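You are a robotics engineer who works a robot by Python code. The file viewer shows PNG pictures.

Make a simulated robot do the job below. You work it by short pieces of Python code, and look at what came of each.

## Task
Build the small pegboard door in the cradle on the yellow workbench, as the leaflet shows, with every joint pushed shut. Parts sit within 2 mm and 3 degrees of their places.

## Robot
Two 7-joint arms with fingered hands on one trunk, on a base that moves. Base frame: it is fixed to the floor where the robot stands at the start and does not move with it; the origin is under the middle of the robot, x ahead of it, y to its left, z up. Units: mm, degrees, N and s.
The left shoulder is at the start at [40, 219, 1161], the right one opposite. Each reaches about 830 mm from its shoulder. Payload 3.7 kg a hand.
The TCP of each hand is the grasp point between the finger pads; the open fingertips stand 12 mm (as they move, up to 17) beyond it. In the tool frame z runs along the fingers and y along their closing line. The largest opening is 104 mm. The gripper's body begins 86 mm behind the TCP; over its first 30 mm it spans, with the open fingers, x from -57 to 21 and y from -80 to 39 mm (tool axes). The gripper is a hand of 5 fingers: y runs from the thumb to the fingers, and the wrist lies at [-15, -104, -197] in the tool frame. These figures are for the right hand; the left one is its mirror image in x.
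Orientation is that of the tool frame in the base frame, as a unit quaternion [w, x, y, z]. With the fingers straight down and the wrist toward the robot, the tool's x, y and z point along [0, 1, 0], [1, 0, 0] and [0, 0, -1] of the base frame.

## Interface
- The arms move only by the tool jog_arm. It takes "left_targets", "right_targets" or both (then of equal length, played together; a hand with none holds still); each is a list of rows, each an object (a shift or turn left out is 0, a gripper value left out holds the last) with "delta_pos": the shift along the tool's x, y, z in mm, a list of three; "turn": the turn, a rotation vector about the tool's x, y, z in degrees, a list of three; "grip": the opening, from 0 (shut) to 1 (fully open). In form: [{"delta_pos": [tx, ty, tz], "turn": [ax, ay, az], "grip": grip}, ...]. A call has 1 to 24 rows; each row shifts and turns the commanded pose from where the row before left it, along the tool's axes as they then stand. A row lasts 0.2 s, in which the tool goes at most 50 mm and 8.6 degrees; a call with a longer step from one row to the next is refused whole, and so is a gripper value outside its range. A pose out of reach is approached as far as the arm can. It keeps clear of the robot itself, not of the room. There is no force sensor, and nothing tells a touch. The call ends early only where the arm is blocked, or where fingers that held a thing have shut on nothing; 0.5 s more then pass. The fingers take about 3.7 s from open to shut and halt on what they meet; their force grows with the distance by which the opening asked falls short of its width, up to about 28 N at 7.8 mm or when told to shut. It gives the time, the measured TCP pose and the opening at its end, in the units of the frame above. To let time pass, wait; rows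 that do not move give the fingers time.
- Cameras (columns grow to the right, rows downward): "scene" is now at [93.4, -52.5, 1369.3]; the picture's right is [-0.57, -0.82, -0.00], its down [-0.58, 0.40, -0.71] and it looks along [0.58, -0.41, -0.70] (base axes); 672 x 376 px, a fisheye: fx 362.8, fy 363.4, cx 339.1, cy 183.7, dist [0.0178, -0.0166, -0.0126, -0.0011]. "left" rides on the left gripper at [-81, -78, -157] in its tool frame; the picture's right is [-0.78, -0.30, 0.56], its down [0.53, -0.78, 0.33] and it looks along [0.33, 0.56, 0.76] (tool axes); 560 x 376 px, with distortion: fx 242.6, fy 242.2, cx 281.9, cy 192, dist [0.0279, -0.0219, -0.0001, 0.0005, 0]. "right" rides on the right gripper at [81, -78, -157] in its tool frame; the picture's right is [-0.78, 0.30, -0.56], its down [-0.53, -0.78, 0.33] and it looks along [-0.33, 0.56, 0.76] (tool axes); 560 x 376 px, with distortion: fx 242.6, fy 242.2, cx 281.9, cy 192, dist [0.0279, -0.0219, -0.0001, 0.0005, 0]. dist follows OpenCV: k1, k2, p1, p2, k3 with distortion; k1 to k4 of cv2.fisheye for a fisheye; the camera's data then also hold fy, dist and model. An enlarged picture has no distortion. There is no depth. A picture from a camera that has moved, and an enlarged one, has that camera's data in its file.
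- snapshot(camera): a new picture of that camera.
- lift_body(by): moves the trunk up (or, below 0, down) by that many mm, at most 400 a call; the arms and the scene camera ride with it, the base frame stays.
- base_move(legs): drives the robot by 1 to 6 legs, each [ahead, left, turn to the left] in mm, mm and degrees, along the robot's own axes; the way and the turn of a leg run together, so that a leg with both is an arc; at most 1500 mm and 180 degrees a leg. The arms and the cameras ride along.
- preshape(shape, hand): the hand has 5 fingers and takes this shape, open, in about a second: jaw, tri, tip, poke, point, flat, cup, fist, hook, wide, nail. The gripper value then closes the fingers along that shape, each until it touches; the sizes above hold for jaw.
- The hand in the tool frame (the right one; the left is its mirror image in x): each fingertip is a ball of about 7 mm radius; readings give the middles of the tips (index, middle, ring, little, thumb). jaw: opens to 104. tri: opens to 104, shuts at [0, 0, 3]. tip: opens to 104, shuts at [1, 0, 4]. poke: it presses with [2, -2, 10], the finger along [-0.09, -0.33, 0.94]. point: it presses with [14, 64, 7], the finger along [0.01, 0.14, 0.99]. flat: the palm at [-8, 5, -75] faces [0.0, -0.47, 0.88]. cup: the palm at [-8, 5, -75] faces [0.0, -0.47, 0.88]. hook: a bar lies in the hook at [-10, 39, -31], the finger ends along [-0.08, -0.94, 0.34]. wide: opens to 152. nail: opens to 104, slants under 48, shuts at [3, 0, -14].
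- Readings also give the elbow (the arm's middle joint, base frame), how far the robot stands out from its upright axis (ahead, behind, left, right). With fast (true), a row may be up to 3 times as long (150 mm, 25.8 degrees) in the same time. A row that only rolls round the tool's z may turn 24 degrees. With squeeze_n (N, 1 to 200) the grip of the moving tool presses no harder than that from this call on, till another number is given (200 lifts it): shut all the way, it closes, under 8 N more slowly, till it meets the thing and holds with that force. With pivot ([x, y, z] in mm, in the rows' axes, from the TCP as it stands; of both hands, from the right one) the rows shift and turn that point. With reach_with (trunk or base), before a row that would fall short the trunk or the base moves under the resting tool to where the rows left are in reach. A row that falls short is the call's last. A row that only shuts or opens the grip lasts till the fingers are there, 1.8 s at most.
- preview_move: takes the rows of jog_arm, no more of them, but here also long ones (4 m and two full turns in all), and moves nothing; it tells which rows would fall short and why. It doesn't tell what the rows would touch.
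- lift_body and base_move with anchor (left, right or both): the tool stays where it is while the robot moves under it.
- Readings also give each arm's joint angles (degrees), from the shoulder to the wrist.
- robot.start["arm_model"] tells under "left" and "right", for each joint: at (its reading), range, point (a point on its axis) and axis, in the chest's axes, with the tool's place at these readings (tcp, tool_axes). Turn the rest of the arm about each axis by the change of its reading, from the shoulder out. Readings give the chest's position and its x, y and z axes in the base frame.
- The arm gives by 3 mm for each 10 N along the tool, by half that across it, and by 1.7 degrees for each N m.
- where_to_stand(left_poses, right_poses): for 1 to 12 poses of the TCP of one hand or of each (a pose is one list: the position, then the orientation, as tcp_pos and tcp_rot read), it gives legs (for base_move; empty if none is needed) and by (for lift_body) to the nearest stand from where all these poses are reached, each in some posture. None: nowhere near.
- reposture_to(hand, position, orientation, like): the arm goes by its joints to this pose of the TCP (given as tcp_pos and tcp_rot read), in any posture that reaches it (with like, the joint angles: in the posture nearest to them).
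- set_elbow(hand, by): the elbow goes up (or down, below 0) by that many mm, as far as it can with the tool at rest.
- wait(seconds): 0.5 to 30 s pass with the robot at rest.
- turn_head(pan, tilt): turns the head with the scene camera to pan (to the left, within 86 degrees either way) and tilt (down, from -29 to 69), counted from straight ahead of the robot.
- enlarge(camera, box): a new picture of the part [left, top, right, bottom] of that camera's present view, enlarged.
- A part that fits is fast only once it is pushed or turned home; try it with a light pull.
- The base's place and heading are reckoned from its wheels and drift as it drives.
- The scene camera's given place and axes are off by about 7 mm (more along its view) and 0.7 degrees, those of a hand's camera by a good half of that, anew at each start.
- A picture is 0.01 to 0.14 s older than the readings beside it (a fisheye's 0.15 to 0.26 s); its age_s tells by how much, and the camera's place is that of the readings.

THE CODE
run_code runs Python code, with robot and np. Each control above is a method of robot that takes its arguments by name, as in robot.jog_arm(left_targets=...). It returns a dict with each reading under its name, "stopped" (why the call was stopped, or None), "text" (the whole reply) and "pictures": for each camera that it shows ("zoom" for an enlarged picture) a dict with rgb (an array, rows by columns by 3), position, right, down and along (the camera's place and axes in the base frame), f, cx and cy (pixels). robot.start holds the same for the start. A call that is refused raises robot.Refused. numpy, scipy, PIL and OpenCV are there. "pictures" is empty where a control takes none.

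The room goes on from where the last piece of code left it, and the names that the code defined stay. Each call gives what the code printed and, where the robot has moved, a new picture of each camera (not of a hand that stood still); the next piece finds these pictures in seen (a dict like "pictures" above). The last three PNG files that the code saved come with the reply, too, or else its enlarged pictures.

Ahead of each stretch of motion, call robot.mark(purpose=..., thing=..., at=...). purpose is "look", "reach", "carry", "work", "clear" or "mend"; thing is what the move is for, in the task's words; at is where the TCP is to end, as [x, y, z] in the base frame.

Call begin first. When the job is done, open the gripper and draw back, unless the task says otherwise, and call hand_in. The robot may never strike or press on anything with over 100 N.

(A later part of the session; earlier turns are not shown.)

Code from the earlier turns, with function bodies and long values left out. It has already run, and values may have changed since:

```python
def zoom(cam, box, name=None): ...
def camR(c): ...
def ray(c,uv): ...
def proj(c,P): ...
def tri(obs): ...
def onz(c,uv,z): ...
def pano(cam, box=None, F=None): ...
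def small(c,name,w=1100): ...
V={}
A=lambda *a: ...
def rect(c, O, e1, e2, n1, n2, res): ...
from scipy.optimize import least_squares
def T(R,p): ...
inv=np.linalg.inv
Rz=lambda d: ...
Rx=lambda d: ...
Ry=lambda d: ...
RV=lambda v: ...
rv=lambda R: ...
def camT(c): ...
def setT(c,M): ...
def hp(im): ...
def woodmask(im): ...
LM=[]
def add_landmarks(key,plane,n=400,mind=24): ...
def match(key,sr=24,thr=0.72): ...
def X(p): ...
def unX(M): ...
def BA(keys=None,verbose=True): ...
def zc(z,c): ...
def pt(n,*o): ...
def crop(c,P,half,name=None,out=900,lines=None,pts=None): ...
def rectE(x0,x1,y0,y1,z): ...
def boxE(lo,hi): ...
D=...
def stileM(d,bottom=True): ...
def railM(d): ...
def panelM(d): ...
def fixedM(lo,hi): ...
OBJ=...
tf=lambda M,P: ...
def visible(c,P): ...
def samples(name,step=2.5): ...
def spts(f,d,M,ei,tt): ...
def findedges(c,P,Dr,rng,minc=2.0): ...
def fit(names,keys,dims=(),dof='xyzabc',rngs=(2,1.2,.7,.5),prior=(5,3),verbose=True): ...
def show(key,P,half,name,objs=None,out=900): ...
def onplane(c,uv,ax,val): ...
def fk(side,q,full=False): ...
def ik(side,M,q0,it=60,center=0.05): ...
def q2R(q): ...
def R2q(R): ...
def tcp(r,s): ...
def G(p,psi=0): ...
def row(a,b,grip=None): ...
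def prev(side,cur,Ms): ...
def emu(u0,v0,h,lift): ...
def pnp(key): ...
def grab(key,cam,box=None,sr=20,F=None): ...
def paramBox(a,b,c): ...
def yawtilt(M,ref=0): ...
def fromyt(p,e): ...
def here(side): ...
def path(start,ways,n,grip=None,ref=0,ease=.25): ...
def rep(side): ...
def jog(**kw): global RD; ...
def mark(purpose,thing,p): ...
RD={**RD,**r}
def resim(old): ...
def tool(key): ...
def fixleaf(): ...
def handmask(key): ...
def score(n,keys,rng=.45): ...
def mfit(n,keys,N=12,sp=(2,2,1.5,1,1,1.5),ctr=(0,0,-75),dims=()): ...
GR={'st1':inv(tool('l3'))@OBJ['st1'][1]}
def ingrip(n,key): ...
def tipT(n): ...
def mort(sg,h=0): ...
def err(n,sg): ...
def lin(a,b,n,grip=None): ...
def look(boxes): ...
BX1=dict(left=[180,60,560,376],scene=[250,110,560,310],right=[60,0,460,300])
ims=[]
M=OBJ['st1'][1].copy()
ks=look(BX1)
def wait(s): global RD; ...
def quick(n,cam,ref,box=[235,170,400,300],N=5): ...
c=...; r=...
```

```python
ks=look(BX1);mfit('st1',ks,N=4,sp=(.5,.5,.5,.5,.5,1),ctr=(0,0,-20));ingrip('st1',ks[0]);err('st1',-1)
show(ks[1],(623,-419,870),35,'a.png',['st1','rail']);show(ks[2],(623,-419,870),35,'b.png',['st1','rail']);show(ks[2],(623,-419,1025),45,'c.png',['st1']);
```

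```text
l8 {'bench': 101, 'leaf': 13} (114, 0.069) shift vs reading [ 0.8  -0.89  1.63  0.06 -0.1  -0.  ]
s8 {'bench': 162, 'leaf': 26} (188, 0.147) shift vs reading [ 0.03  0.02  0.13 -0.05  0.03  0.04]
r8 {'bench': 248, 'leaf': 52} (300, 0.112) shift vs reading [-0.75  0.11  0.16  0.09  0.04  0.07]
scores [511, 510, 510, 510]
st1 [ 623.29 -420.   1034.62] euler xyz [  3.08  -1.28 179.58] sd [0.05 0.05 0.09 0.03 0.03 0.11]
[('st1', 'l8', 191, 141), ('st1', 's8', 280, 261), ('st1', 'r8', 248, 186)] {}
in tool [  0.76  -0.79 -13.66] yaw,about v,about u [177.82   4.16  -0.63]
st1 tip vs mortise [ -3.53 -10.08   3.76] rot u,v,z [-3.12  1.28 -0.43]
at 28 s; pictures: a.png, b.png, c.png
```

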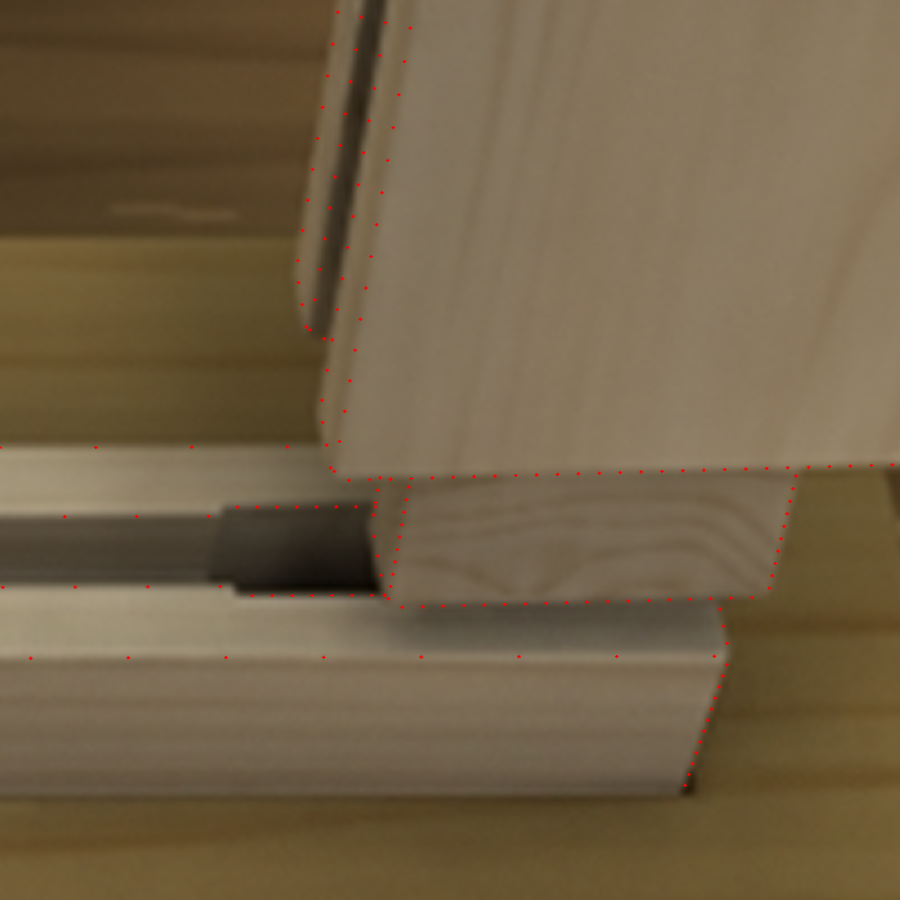

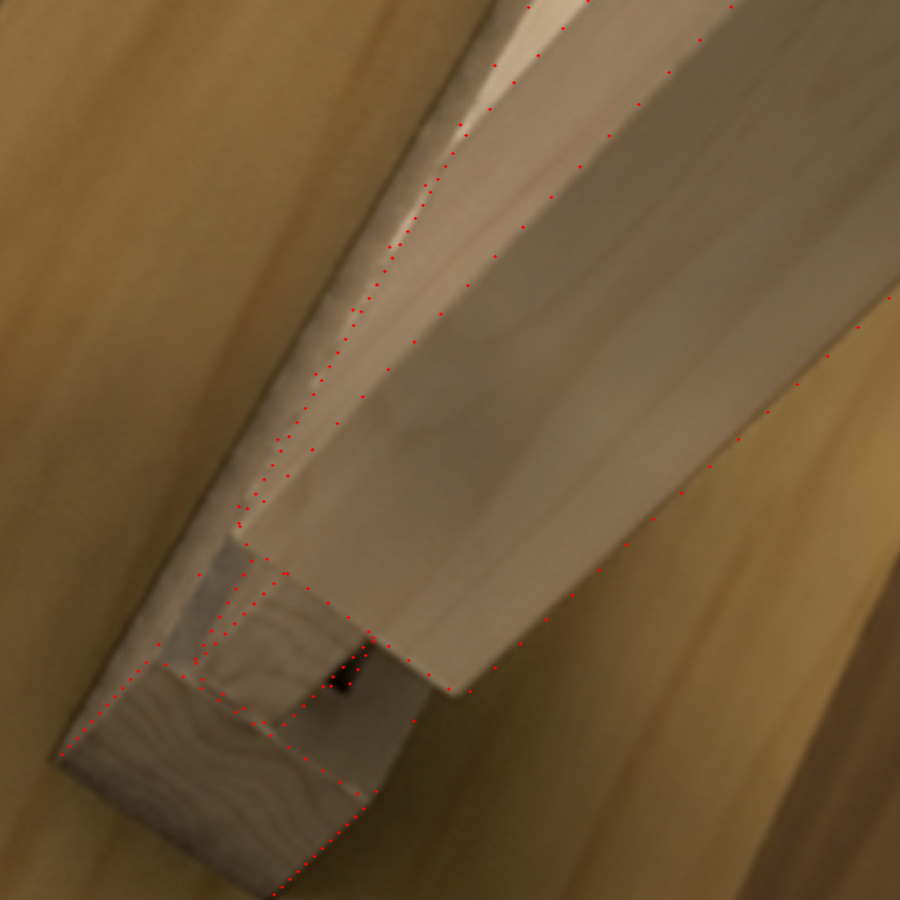

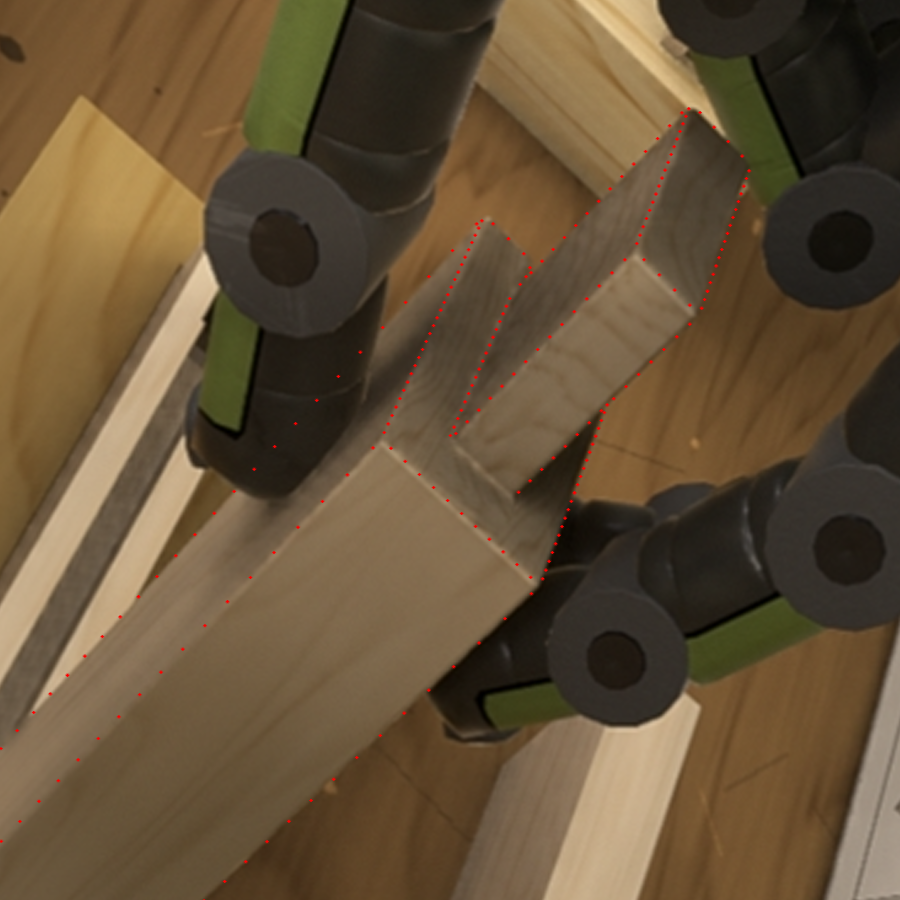

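```python
STATIC=['rail','cradle','hold','blk','top','panel']
def jfit(names,keys,rngs=(.6,.45),dims=(),verbose=True):
    if isinstance(names,str): names=[names]
    for k in keys:
        if 'mask' not in V[k]: handmask(k)
    for rng in rngs:
        data=[];lmd=[]
        for n in names+[s for s in STATIC if s not in names]:
            ei,tt=samples(n);P,Dr=spts(OBJ[n][0],D,OBJ[n][1],ei,tt)
            for j,k in enumerate(keys):
                c=V[k];v=visible(c,P)&((P-c['position'])@c['along']>40)
                if v.sum()==0: continue
                q,nn,pm,ok,g=findedges(c,P[v],Dr[v],rng)
                if ok.sum(): data.append((n,j,tf(inv(OBJ[n][1]),P[v][ok]),q[ok],nn[ok],pm[ok],np.minimum(1,g[ok]/8)*(1 if n in names or n=='rail' else .5)))
        for j,k in enumerate(keys):
            ls=[l for l in LM if k in l['obs'] and l.get('good')];c=V[k];P=np.array([l['P'] for l in ls]);lmd.append((P,np.array([l['obs'][k] for l in ls]),((P-c['position'])@c['along'])[:,None]/c['f']))
        C0=[camT(V[k]) for k in keys];nn_=len(names)
        def pj(c,M,P): q=(P-M[:3,3])@M[:3,:3];return q[:,:2]/q[:,2:]*c['f']+A(c['cx'],c['cy'])
        def res(x,split=False):
            Ms={n:OBJ[n][1]@X(x[6*i:6*i+6]) for i,n in enumerate(names)};Cs=[C0[j]@X(x[6*(nn_+j):6*(nn_+j)+6]) for j in range(len(keys))];out=[]
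            for n,j,P,q,nn,pm,w in data: out.append(((pj(V[keys[j]],Cs[j],tf(Ms.get(n,OBJ[n][1]),P))-q)*nn).sum(1)/pm*(1 if split else w))
            if split: return out
            for j,(P,uv,s) in enumerate(lmd): out.append(((pj(V[keys[j]],Cs[j],P)-uv)*s).ravel()*.6)
            return np.concatenate(out+[x*.02])
        r=least_squares(res,np.zeros(6*(nn_+len(keys))),loss='cauchy',f_scale=.13);sp_=res(r.x,True)
        for i,n in enumerate(names): OBJ[n][1]=OBJ[n][1]@X(r.x[6*i:6*i+6])
        for j,k in enumerate(keys): setT(V[k],C0[j]@X(r.x[6*(nn_+j):6*(nn_+j)+6]))
    if verbose: print('joint',[(a[0],keys[a[1]],len(e),int((np.abs(e)<.2).sum())) for a,e in zip(data,sp_) if a[0] in names+['rail']])
old={id(l):l['P'].copy() for l in LM if l.get('good')};BA();resim(old)
KS=['s0','r0','l0','s1','r1','l1','s2','r2','l2']
sv=OBJ.pop('st1')
fit(['rail','top'],KS,dims=('RL','RH','RT','mw','m1','rgw'),dof='xyzac',rngs=(.7,.5))
for n,d in(('blk','b'),('cradle','c'),('hold','h')): fit(n,KS,dims=(d+'x',d+'y',d+'z'),dof='xyzc',verbose=False,rngs=(.7,.5))
fit('panel',KS,dims=('PW','PT'),rngs=(.7,.5));fit('st2',KS,rngs=(.7,.5));OBJ['st1']=sv;MC=D['RL']/2-D['W']/2
jfit('st1',ks,rngs=(.8,.6,.45));ingrip('st1',ks[0]);err('st1',-1)
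show(ks[1],(623,-419,870),35,'a.png',['st1','rail']);show(ks[2],(623,-419,870),35,'b.png',['st1','rail']);
```

```text
s0 485 med 0.083 out 35 [  98.35  -26.65 1371.86] prior [ 0.15 -0.01  0.45 -0.02 -0.03  0.01]
r0 359 med 0.065 out 11 [ 340.46 -222.57 1245.19] prior [-0.22  0.42 -0.03 -0.05  0.02 -0.07]
l0 376 med 0.065 out 15 [ 356.34   14.13 1270.26] prior [-0.9  -0.32 -0.52  0.   -0.02  0.04]
s1 476 med 0.073 out 24 [ 222.83 -311.72 1423.56] prior [-0.69 -0.73 -1.14  0.04  0.01 -0.02]
r1 164 med 0.051 out 16 [ 406.59 -564.42 1295.03] prior [ 0.04  0.25 -0.2  -0.06 -0.05 -0.  ]
l1 319 med 0.068 out 15 [ 482.37 -340.01 1318.92] prior [ 0.02  0.88 -1.08 -0.03  0.12 -0.07]
s2 566 med 0.085 out 45 [ 237.13 -263.55 1416.54] prior [ 0.09  0.2   0.37 -0.01  0.   -0.01]
r2 477 med 0.08 out 34 [ 572.17 -671.05 1188.32] prior [ 0.85 -0.29 -0.2  -0.05 -0.04 -0.07]
l2 145 med 0.052 out 1 [ 665.04  171.39 1203.15] prior [ 0.26  0.39 -0.36 -0.13  0.04 -0.  ]
l3 108 med 0.052 out 3 [ 668.41  176.93 1125.52] prior [-0.37  0.09 -0.43 -0.01 -0.03 -0.04]
s3 294 med 0.051 out 6 [ 237.03 -263.49 1417.  ] prior [ 0.07  0.31  0.05 -0.    0.01 -0.  ]
l4 132 med 0.054 out 3 [ 666.73  177.97 1173.09] prior [-0.32 -0.25  0.37  0.01 -0.09  0.13]
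s4 293 med 0.045 out 5 [ 237.06 -263.37 1416.87] prior [-0.07 -0.1  -0.21 -0.    0.02 -0.01]
l5 137 med 0.044 out 5 [ 543.21 -496.52 1185.56] prior [ 0.06  0.87  0.22  0.02  0.   -0.04]
s5 255 med 0.084 out 6 [ 236.92 -267.04 1415.98] prior [ 0.36  0.39  0.27  0.01 -0.    0.01]
r5 306 med 0.041 out 11 [ 572.77 -672.58 1187.59] prior [-0.17 -0.05  0.17  0.04  0.01  0.04]
l6 113 med 0.035 out 6 [ 539.85 -494.55 1176.37] prior [ 0.37 -0.47  0.64  0.03 -0.03 -0.02]
s6 188 med 0.048 out 4 [ 237.17 -266.72 1417.12] prior [ 0.1   0.06 -0.02 -0.02  0.01  0.02]
r6 295 med 0.034 out 11 [ 572.82 -672.73 1187.54] prior [-0.14 -0.01  0.11  0.04  0.01  0.03]
l7 114 med 0.032 out 7 [ 540.03 -494.8  1176.8 ] prior [ 0.33 -0.47  0.62  0.03 -0.02 -0.02]
s7 186 med 0.043 out 4 [ 237.2  -266.69 1417.11] prior [ 0.04 -0.03  0.07 -0.02  0.01  0.01]
r7 306 med 0.035 out 12 [ 572.79 -672.67 1187.54] prior [-0.15 -0.07  0.13  0.04  0.    0.03]
l8 112 med 0.032 out 5 [ 540.06 -494.76 1176.79] prior [ 0.34 -0.41  0.6   0.03 -0.02 -0.02]
s8 186 med 0.049 out 4 [ 237.19 -266.68 1417.09] prior [ 0.03 -0.01  0.08 -0.02  0.01  0.01]
r8 299 med 0.035 out 10 [ 572.79 -672.7  1187.54] prior [-0.16 -0.05  0.12  0.04  0.01  0.03]
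zb [np.float64(799.274998796476)] {'scene': array([ 1.82,  1.78, -5.87, -0.26,  0.23,  0.18]), 'left': array([-1.88,  2.92,  1.35, -0.14, -0.12, -0.08]), 'right': array([ 0.33,  1.72,  2.34, -0.05, -0.12, -0.03])} {0: array([  0.,   0.,  -0.,  -0.,   0., -15.]), 1: array([ -0.48,  -5.3 ,   0.08,  -0.01,  -0.  , -14.52])}
sim [-0.07  0.31 -0.46 -0.    0.   -0.01 -0.7 ]
rail [ 622.74 -290.97  856.17] euler xyz [0.05 0.01 0.03] sd [0.02 0.03 0.03 0.02 0.01]
top [ 744.25 -297.03  799.61] euler xyz [-179.99    0.01    0.01] sd [0.04 0.02 0.06 0.02 0.02]
[('rail', 's0', 243, 238), ('rail', 'r0', 201, 198), ('rail', 'l0', 73, 71), ('rail', 's1', 236, 235), ('rail', 'r1', 154, 149), ('rail', 'l1', 236, 228), ('rail', 's2', 236, 235), ('rail', 'r2', 242, 225), ('rail', 'l2', 134, 125), ('top', 's0', 186, 184), ('top', 'r0', 149, 144), ('top', 'l0', 93, 90), ('top', 's1', 166, 166), ('top', 'r1', 169, 166), ('top', 'l1', 166, 164), ('top', 's2', 166, 160), ('top', 'r2', 156, 148)] {'RL': np.float64(300.03), 'RH': np.float64(44.42), 'RT': np.float64(20.0), 'mw': np.float64(8.41), 'm1': np.float64(142.88), 'rgw': np.float64(6.68)}
panel [ 653.01 -591.18  973.79] euler xyz [ 0.03  0.   90.01] sd [0.03 0.06 0.04 0.03 0.03 0.02]
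[('panel', 's0', 135, 128), ('panel', 'r0', 69, 62), ('panel', 's1', 178, 177), ('panel', 'r1', 181, 174), ('panel', 'l1', 66, 65), ('panel', 's2', 170, 158), ('panel', 'r2', 107, 96)] {'PW': np.float64(223.98), 'PT': np.float64(6.03)}
st2 [697.6   99.28 982.88] euler xyz [-0.03 -0.01  0.01] sd [0.04 0.03 0.05 0.02 0.02 0.05]
[('st2', 's0', 274, 243), ('st2', 'r0', 128, 121), ('st2', 'l0', 290, 252), ('st2', 's1', 308, 282), ('st2', 'l1', 38, 10), ('st2', 's2', 308, 247), ('st2', 'r2', 310, 264), ('st2', 'l2', 158, 142)] {}
joint [('st1', 'l8', 193, 143), ('st1', 's8', 286, 247), ('st1', 'r8', 249, 158), ('rail', 'l8', 190, 185), ('rail', 's8', 211, 206), ('rail', 'r8', 126, 101)]
in tool [  0.9   -0.24 -12.56] yaw,about v,about u [177.8    4.06  -0.59]
st1 tip vs mortise [ -3.57 -10.13   3.85] rot u,v,z [-3.14  1.27 -0.44]
at 28 s; pictures: a.png, b.png
```

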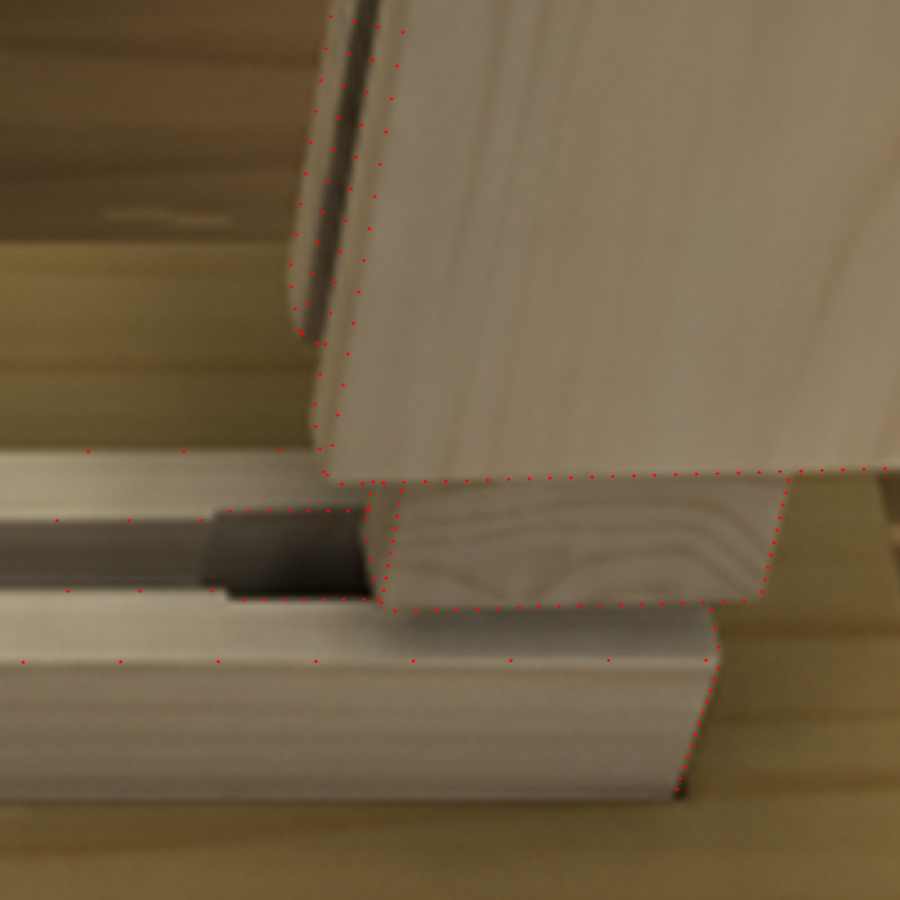

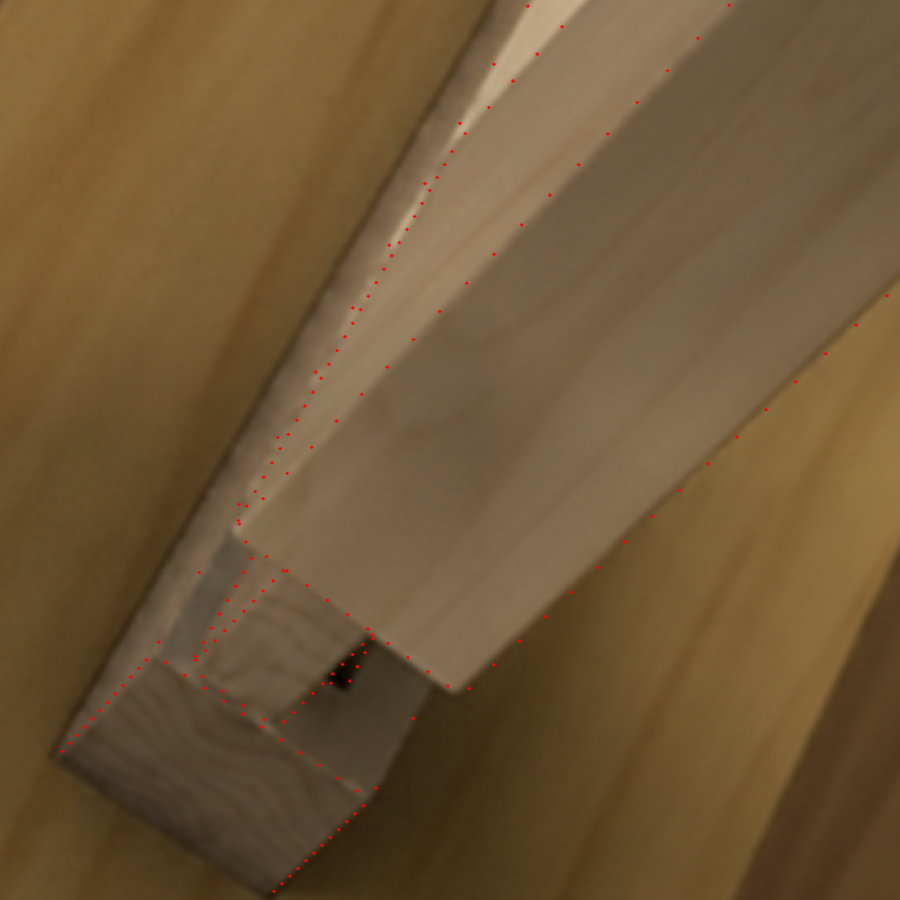

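```python
def measure(n,side,boxes,N=4,follow=True,sp=(.5,.5,.5,.5,.5,1),ctr=(0,0,-20)):
    global ks
    ks=look(boxes);k=[q for q in ks if q[0]==side[0]][0]
    if follow: OBJ[n][1]=tool(k)@GR[n]
    mfit(n,ks,N=N,sp=sp,ctr=ctr);jfit(n,ks);ingrip(n,k);return tool(k)
M0=tool(ks[0]);M1=mort(-1,2)@inv(tipT('st1'))@M0
r=jog(left_targets=lin(M0,M1,4));print(r['left_fingertips'])
M=measure('st1','left',BX1);err('st1',-1);print('tool err',unX(inv(M1)@M))
show(ks[1],(623,-419,870),35,'a.png',['st1','rail']);show(ks[2],(623,-419,870),35,'b.png',['st1','rail']);
```

```text
t 29.4 stopped None chest [65.4, -295.1, 1210.1] ["left joints allow a turn about the tool's z of"]
left [ 623.63 -418.36 1019.61] [ 2.3  -4.16  1.2 ] gap 12.0 q [107.5, -12.7, -108.6, 80.4, 68.7, -76.2, 101.0] elbow [ 466. -129. 1295.]
[[-9.2, 11.7, 4.1], [8.4, 13.3, 4.8], [25.1, -3.6, -66.2], [36.9, -5.7, -69.8], [-0.5, -17.3, 2.8]]
l9 {'bench': 111, 'leaf': 16} (127, 0.043) shift vs reading [ 0.02 -0.06  0.4  -0.03 -0.1  -0.02]
s9 {'bench': 160, 'leaf': 20} (180, 0.072) shift vs reading [ 0.27 -0.17  0.01 -0.03 -0.    0.02]
r9 {'bench': 235, 'leaf': 52} (287, 0.036) shift vs reading [-0.15 -0.05  0.16  0.03  0.    0.03]
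scores [414, 400, 391, 361]
st1 [ 624.11 -416.52 1030.89] euler xyz [  0.35  -0.58 179.62] sd [0.05 0.06 0.09 0.03 0.02 0.1 ]
[('st1', 'l9', 188, 160), ('st1', 's9', 184, 168), ('st1', 'r9', 203, 125)] {}
joint [('st1', 'l9', 195, 153), ('st1', 's9', 192, 168), ('st1', 'r9', 211, 109), ('rail', 'l9', 206, 197), ('rail', 's9', 216, 211), ('rail', 'r9', 130, 111)]
in tool [  1.74   0.78 -10.59] yaw,about v,about u [177.45   4.74  -1.23]
st1 tip vs mortise [-0.51  1.09  0.43] rot u,v,z [-0.4   0.56 -0.37]
tool err [ 1.47  0.17 -0.27 -0.1   0.26 -0.  ]
at 29 s; pictures: scene, left, a.png, b.png
```

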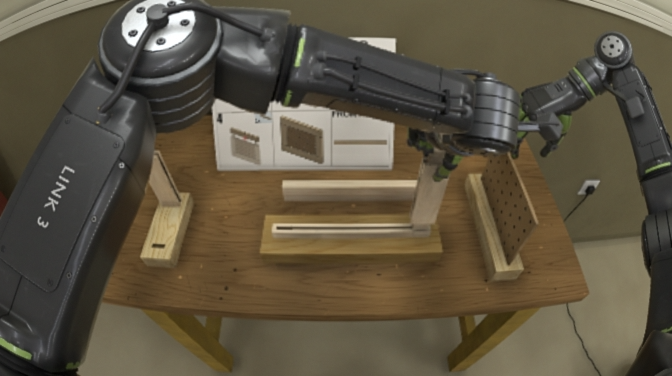

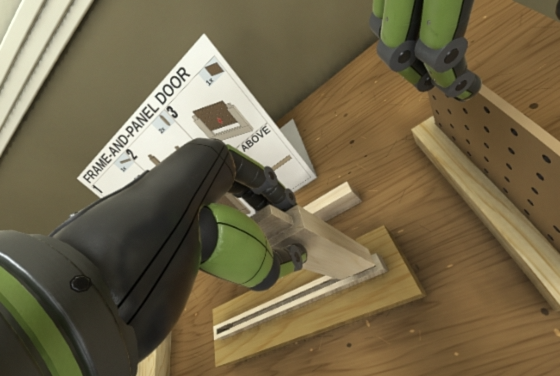

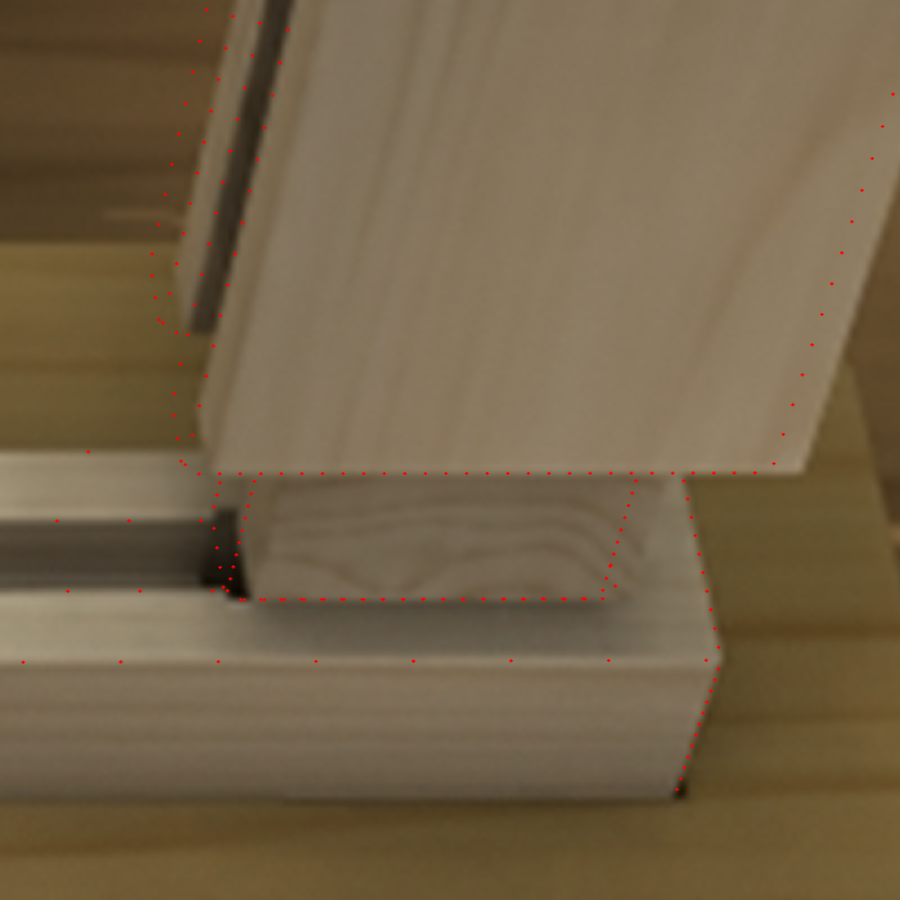

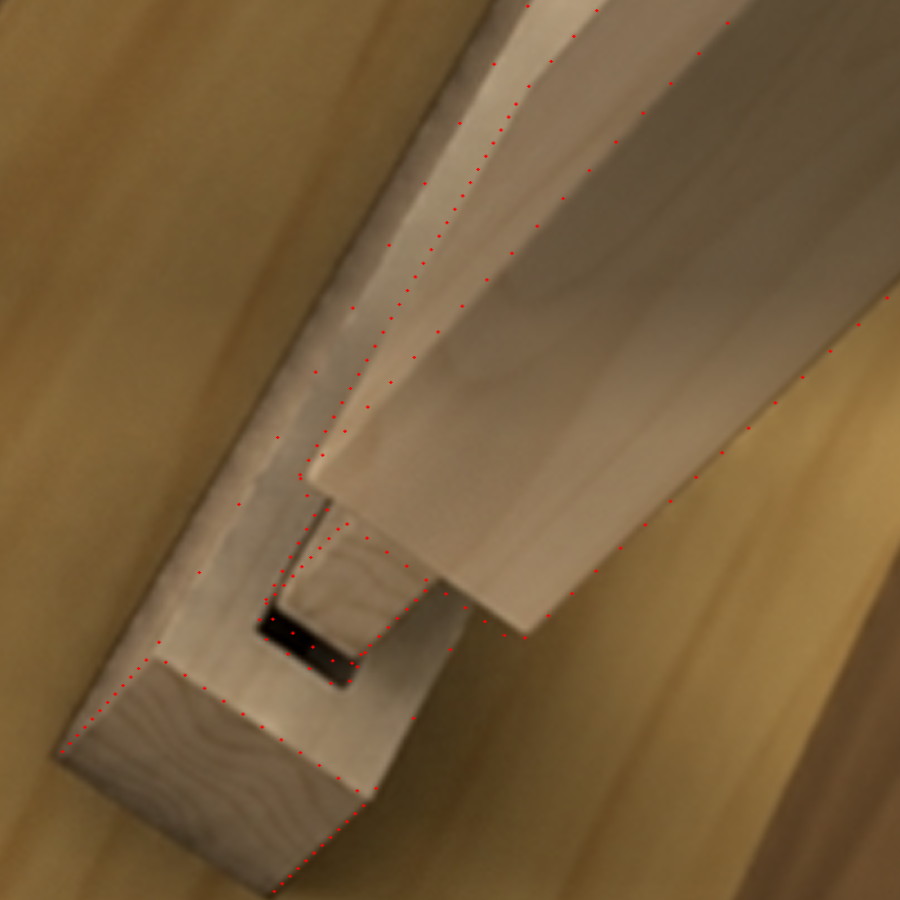

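```python
def mfit(n,keys,N=12,sp=(2,2,1.5,1,1,1.5),ctr=(0,0,-75),dims=()):
    for k in keys:
        if 'mask' not in V[k]: handmask(k)
    M0=OBJ[n][1].copy();rs=np.random.RandomState(1);out=[];C=T(np.eye(3),ctr)
    sch=[(1,.8,.7,.5),(1.8,1.2,.7,.5),(3,2,1.2,.7,.5)]
    def go(M,s): OBJ[n][1]=M.copy();fit(n,keys,rngs=s,verbose=False,prior=(10,6));out.append((score(n,keys),OBJ[n][1].copy()))
    for s in sch: go(M0,s)
    for i in range(N): go(M0@C@X(rs.randn(6)*sp)@inv(C),sch[i%3])
    B=max(out,key=lambda a:a[0])[1]
    for k in keys:
        d=tf(B,A(0,0,-75))-V[k]['position'];d/=np.linalg.norm(d)
        for a in(-2.5,2.5): go(T(np.eye(3),a*d)@B,sch[1])
    out.sort(key=lambda a:-a[0]);print('scores',[round(a[0]) for a in out]);OBJ[n][1]=out[0][1];fit(n,keys,dims=dims,rngs=(.7,.5,.4),prior=(10,6))
mfit('st1',ks,N=4,sp=(1,1,1,.5,.5,.5));jfit('st1',ks);ingrip('st1',ks[0]);err('st1',-1)
show(ks[1],(623,-419,870),35,'a.png',['st1','rail']);show(ks[2],(623,-419,870),35,'b.png',['st1','rail']);
```

```text
scores [421, 421, 421, 421, 421, 421, 421, 419, 393, 392, 391, 267, 265]
st1 [ 624.02 -416.55 1030.98] euler xyz [  0.36  -0.56 179.67] sd [0.05 0.05 0.09 0.03 0.02 0.1 ]
[('st1', 'l9', 193, 160), ('st1', 's9', 185, 169), ('st1', 'r9', 208, 123)] {}
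joint [('st1', 'l9', 197, 154), ('st1', 's9', 192, 168), ('st1', 'r9', 212, 105), ('rail', 'l9', 205, 196), ('rail', 's9', 216, 211), ('rail', 'r9', 130, 111)]
in tool [  1.73   0.78 -10.59] yaw,about v,about u [177.45   4.74  -1.23]
st1 tip vs mortise [-0.51  1.09  0.43] rot u,v,z [-0.4   0.56 -0.37]
at 29 s; pictures: a.png, b.png
```

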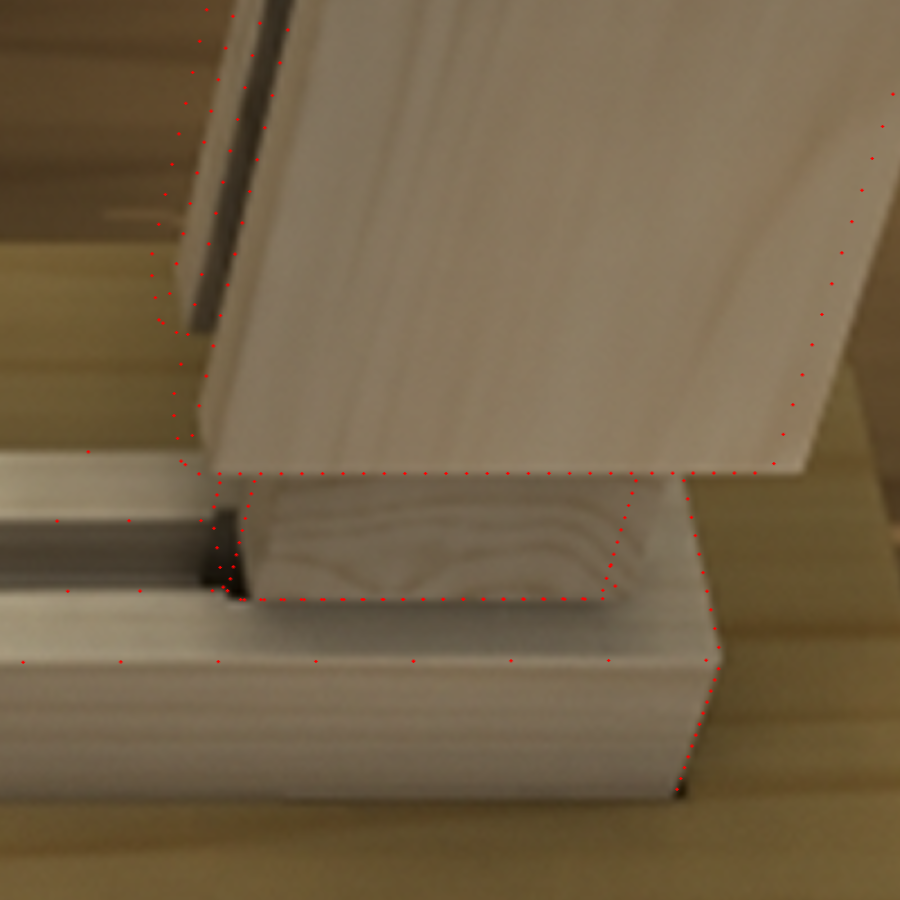

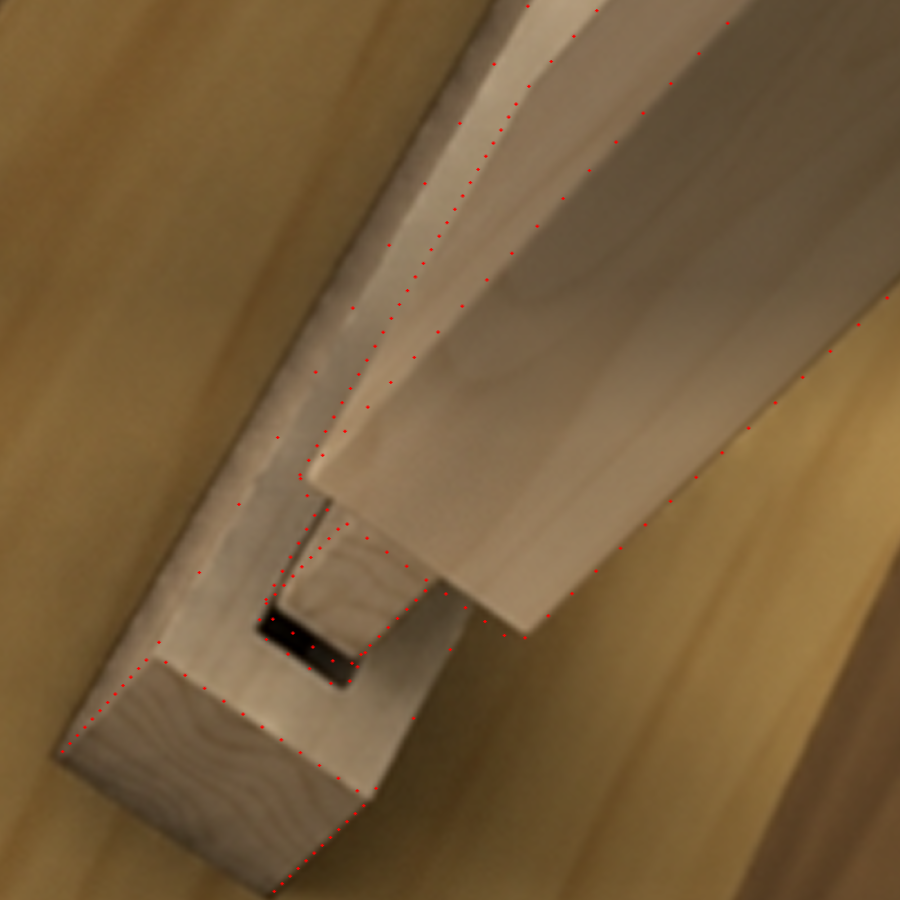

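```python
r=wait(.5);print(r['left_fingertips'])
M=measure('st1','left',BX1);err('st1',-1);print('tool err',unX(inv(M1)@M))
show(ks[1],(623,-419,870),35,'a.png',['st1','rail']);show(ks[2],(623,-419,870),35,'b.png',['st1','rail']);
```

```text
[[-10.4, 12.4, 4.1], [10.1, 13.0, 4.8], [25.1, -3.6, -66.2], [36.9, -5.7, -69.8], [1.4, -17.7, 2.3]]
l10 {'bench': 112, 'leaf': 16} (128, 0.044) shift vs reading [ 0.03 -0.08  0.33 -0.03 -0.11 -0.03]
s10 {'bench': 158, 'leaf': 20} (178, 0.063) shift vs reading [ 0.29 -0.17 -0.02 -0.03 -0.01  0.02]
r10 {'bench': 237, 'leaf': 52} (289, 0.04) shift vs reading [-0.13 -0.07  0.1   0.03  0.01  0.03]
scores [550, 549, 549, 549, 549, 548, 548, 548, 548, 343, 261, 246, 219]
st1 [ 621.97 -417.7  1033.4 ] euler xyz [ -0.6    1.41 179.72] sd [0.04 0.04 0.09 0.03 0.03 0.1 ]
[('st1', 'l10', 195, 169), ('st1', 's10', 289, 263), ('st1', 'r10', 245, 196)] {}
joint [('st1', 'l10', 198, 149), ('st1', 's10', 292, 249), ('st1', 'r10', 247, 177), ('rail', 'l10', 221, 213), ('rail', 's10', 221, 216), ('rail', 'r10', 155, 129)]
in tool [  1.17  -1.27 -12.78] yaw,about v,about u [177.44   2.7   -0.37]
st1 tip vs mortise [3.44 2.8  3.01] rot u,v,z [ 0.55 -1.43 -0.32]
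tool err [ 0.99  0.25 -0.77 -0.09  0.26 -0.02]
at 30 s; pictures: scene, a.png, b.png
```

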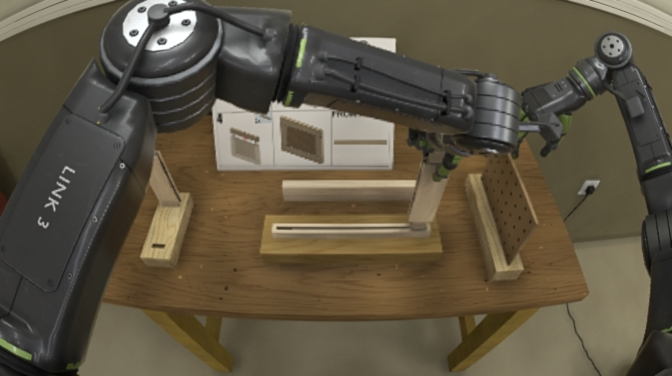

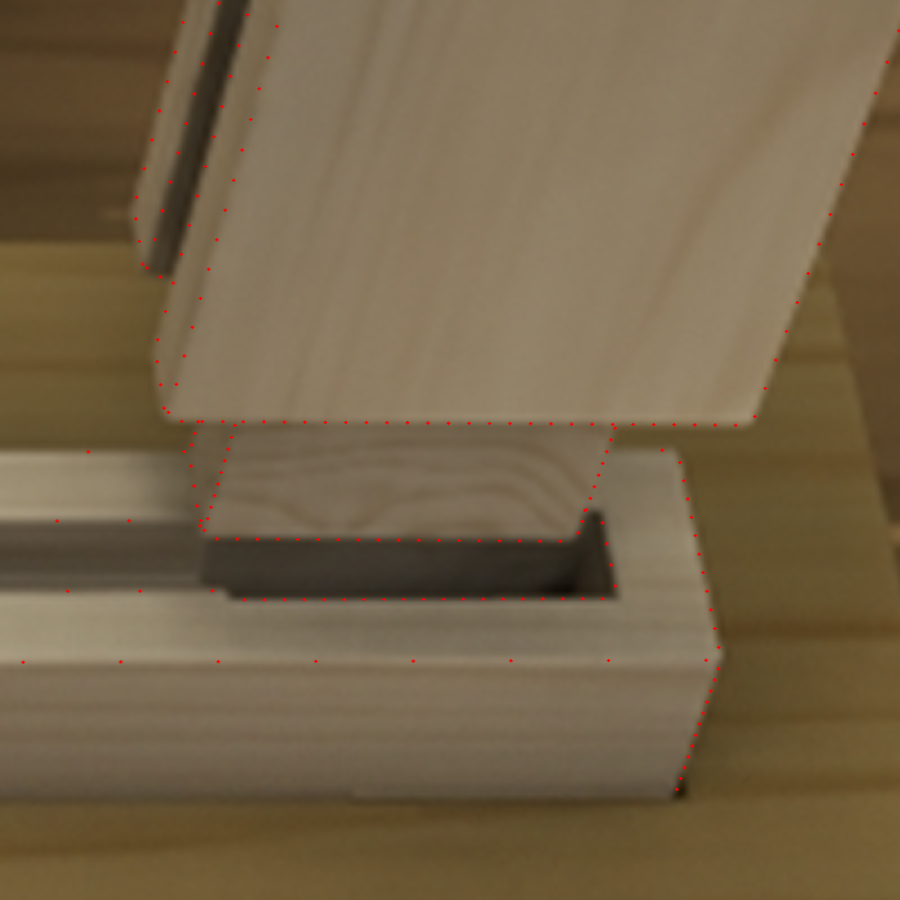

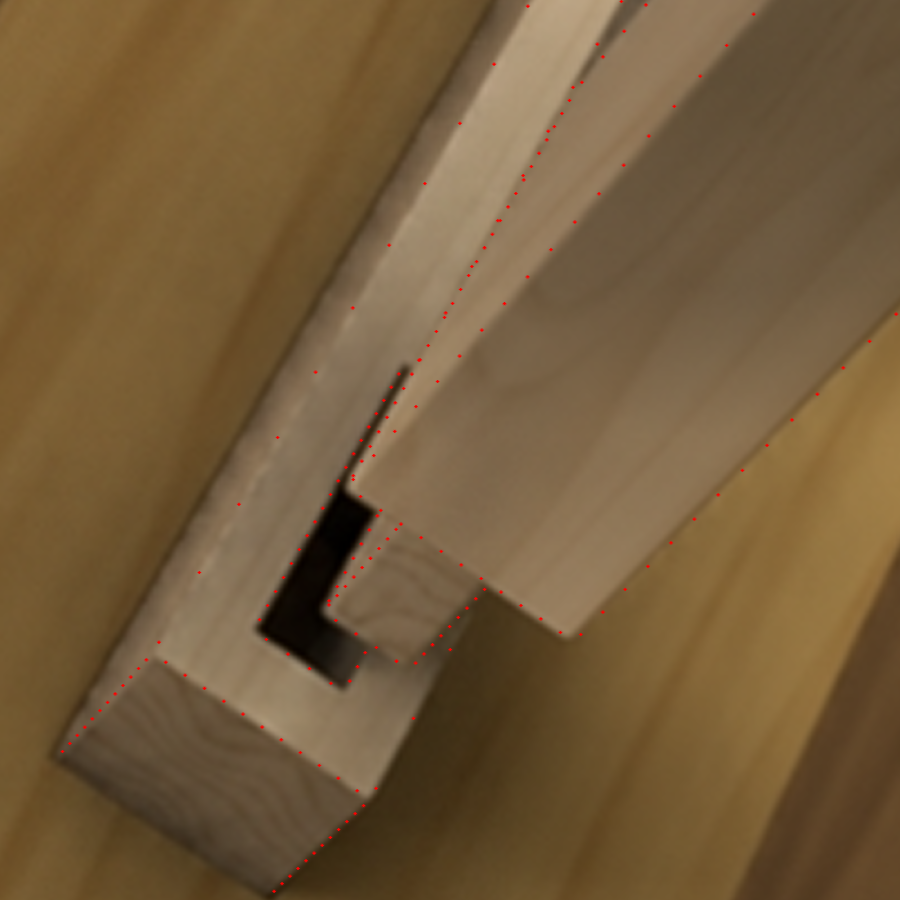

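```python
STILL=[dict(delta_pos=[0,0,0])]
M0=tool(ks[0]);M1=mort(-1,2.5)@inv(tipT('st1'))@M0
r=jog(left_targets=lin(M0,M1,3)+STILL*4,squeeze_n=6);print(r['left_fingertips'])
M=measure('st1','left',BX1,sp=(1,1,1,1,1,1.5));err('st1',-1);print('tool err',unX(inv(M1)@M))
show(ks[1],(623,-419,870),35,'a.png',['st1','rail']);show(ks[2],(623,-419,870),35,'b.png',['st1','rail']);
```

```text
t 31.5 stopped None chest [66.7, -296.7, 1211.0] ["left joints allow a turn about the tool's z of"]
left [ 625.22 -420.94 1018.61] [ 2.51 -2.72  0.42] gap 12.8 q [102.7, -11.5, -103.7, 79.2, 64.9, -79.9, 98.2] elbow [ 474. -124. 1275.]
[[-8.6, 11.3, 4.2], [9.2, 12.6, 4.5], [25.1, -3.6, -66.2], [36.9, -5.7, -69.8], [0.3, -19.1, 3.6]]
l11 {'bench': 111, 'leaf': 15} (126, 0.048) shift vs reading [-0.39  0.21  0.03  0.01 -0.11 -0.02]
s11 {'bench': 158, 'leaf': 14} (172, 0.072) shift vs reading [-0.02  0.05  0.03 -0.01  0.01  0.02]
r11 {'bench': 239, 'leaf': 52} (291, 0.049) shift vs reading [-0.18 -0.09  0.16  0.04  0.01  0.03]
scores [464, 463, 462, 462, 462, 462, 462, 462, 456, 323, 312, 295, 189]
st1 [ 623.05 -419.12 1031.49] euler xyz [  -0.18    0.69 -179.76] sd [0.05 0.05 0.11 0.04 0.03 0.11]
[('st1', 'l11', 173, 133), ('st1', 's11', 285, 231), ('st1', 'r11', 237, 168)] {}
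joint [('st1', 'l11', 176, 107), ('st1', 's11', 286, 197), ('st1', 'r11', 239, 152), ('rail', 'l11', 216, 211), ('rail', 's11', 220, 216), ('rail', 'r11', 142, 124)]
in tool [  0.91  -1.77 -12.41] yaw,about v,about u [177.68   2.03  -0.13]
st1 tip vs mortise [2.27 0.15 1.03] rot u,v,z [ 0.13 -0.7   0.22]
tool err [-0.04  0.58  1.12 -0.03 -0.13  0.02]
at 32 s; pictures: scene, a.png, b.png
```

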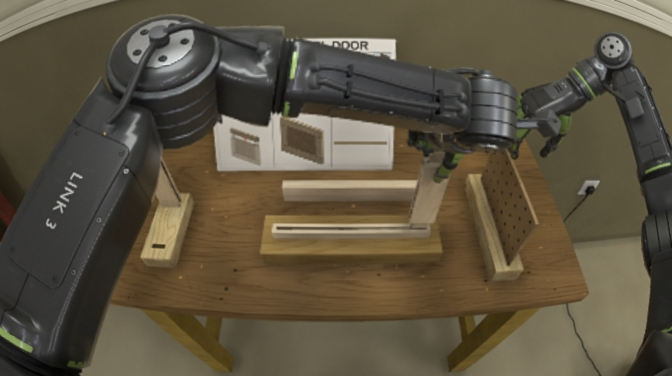

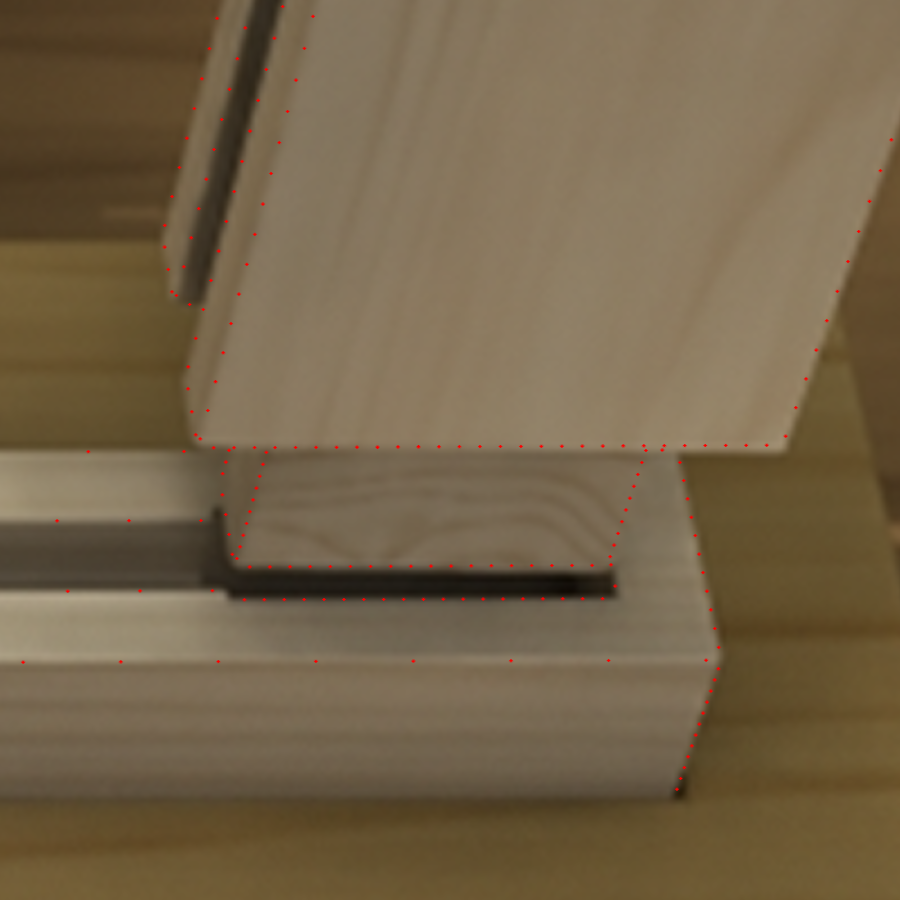

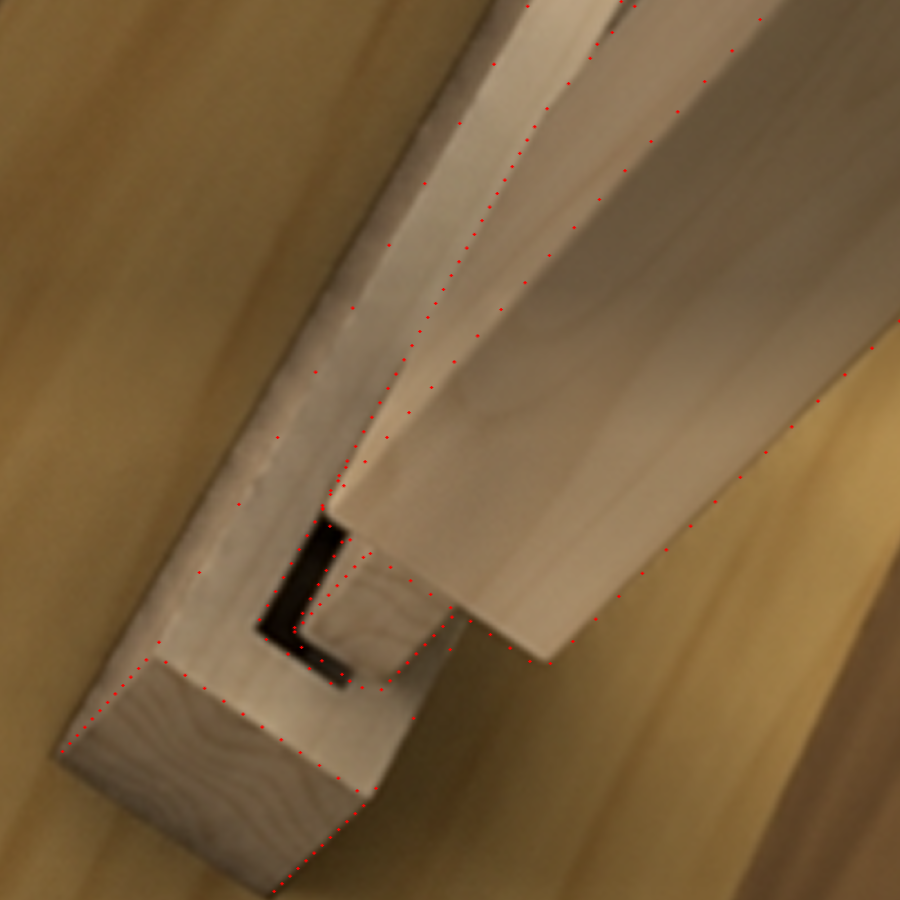

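```python
def sh(M,d): return T(np.eye(3),d)@M
def seq(M0,ds,grip=None):
    rows=[];cur=M0
    for d in ds: M=sh(M0,d);rows.append(row(cur,M,grip));cur=M
    return rows
M0=tool(ks[0])
r=jog(left_targets=seq(M0,[(-1.4,-.1,-.3),(-2.1,-.15,-1.0),(-2.5,-.15,-2),(-2.6,-.15,-3.5)])+STILL*2);print(r['left_fingertips'])
M=measure('st1','left',BX1,sp=(1,1,1,1,1,1.5));err('st1',-1);print('tool moved',M[:3,3]-M0[:3,3])
show(ks[1],(623,-419,870),35,'a.png',['st1','rail']);show(ks[2],(623,-419,870),35,'b.png',['st1','rail']);
```

```text
t 32.8 stopped None chest [66.6, -295.8, 1209.0] ["left joints allow a turn about the tool's z of"]
left [ 621.92 -420.56 1015.01] [ 2.67 -2.72  0.42] gap 12.5 q [97.6, -10.6, -98.2, 79.8, 59.0, -85.0, 96.3] elbow [ 479. -120. 1246.]
[[-8.6, 11.3, 4.2], [9.2, 12.6, 4.5], [25.1, -3.6, -66.2], [36.9, -5.7, -69.8], [0.5, -18.4, 2.9]]
l12 {'bench': 107, 'leaf': 14} (121, 0.043) shift vs reading [-1.24  0.16 -1.45 -0.07  0.03  0.04]
s12 {'bench': 157, 'leaf': 9} (166, 0.099) shift vs reading [ 0.2  -0.06  0.87 -0.06 -0.01  0.02]
r12 {'bench': 236, 'leaf': 52} (288, 0.045) shift vs reading [-0.09 -0.06  0.17  0.04 -0.    0.04]
scores [504, 504, 504, 504, 504, 504, 504, 504, 504, 503, 334, 292, 171]
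st1 [ 620.11 -419.49 1027.47] euler xyz [  -0.3     0.94 -179.42] sd [0.05 0.05 0.1  0.03 0.03 0.1 ]
[('st1', 'l12', 178, 146), ('st1', 's12', 271, 237), ('st1', 'r12', 235, 186)] {}
joint [('st1', 'l12', 183, 136), ('st1', 's12', 273, 217), ('st1', 'r12', 236, 172), ('rail', 'l12', 201, 190), ('rail', 's12', 215, 200), ('rail', 'r12', 106, 81)]
in tool [  0.94  -1.41 -11.7 ] yaw,about v,about u [177.94   1.81  -0.01]
st1 tip vs mortise [ 0.08  0.11 -2.86] rot u,v,z [ 0.26 -0.95  0.51]
tool moved [-3.34 -0.48 -3.21]
at 33 s; pictures: scene, left, a.png, b.png
```

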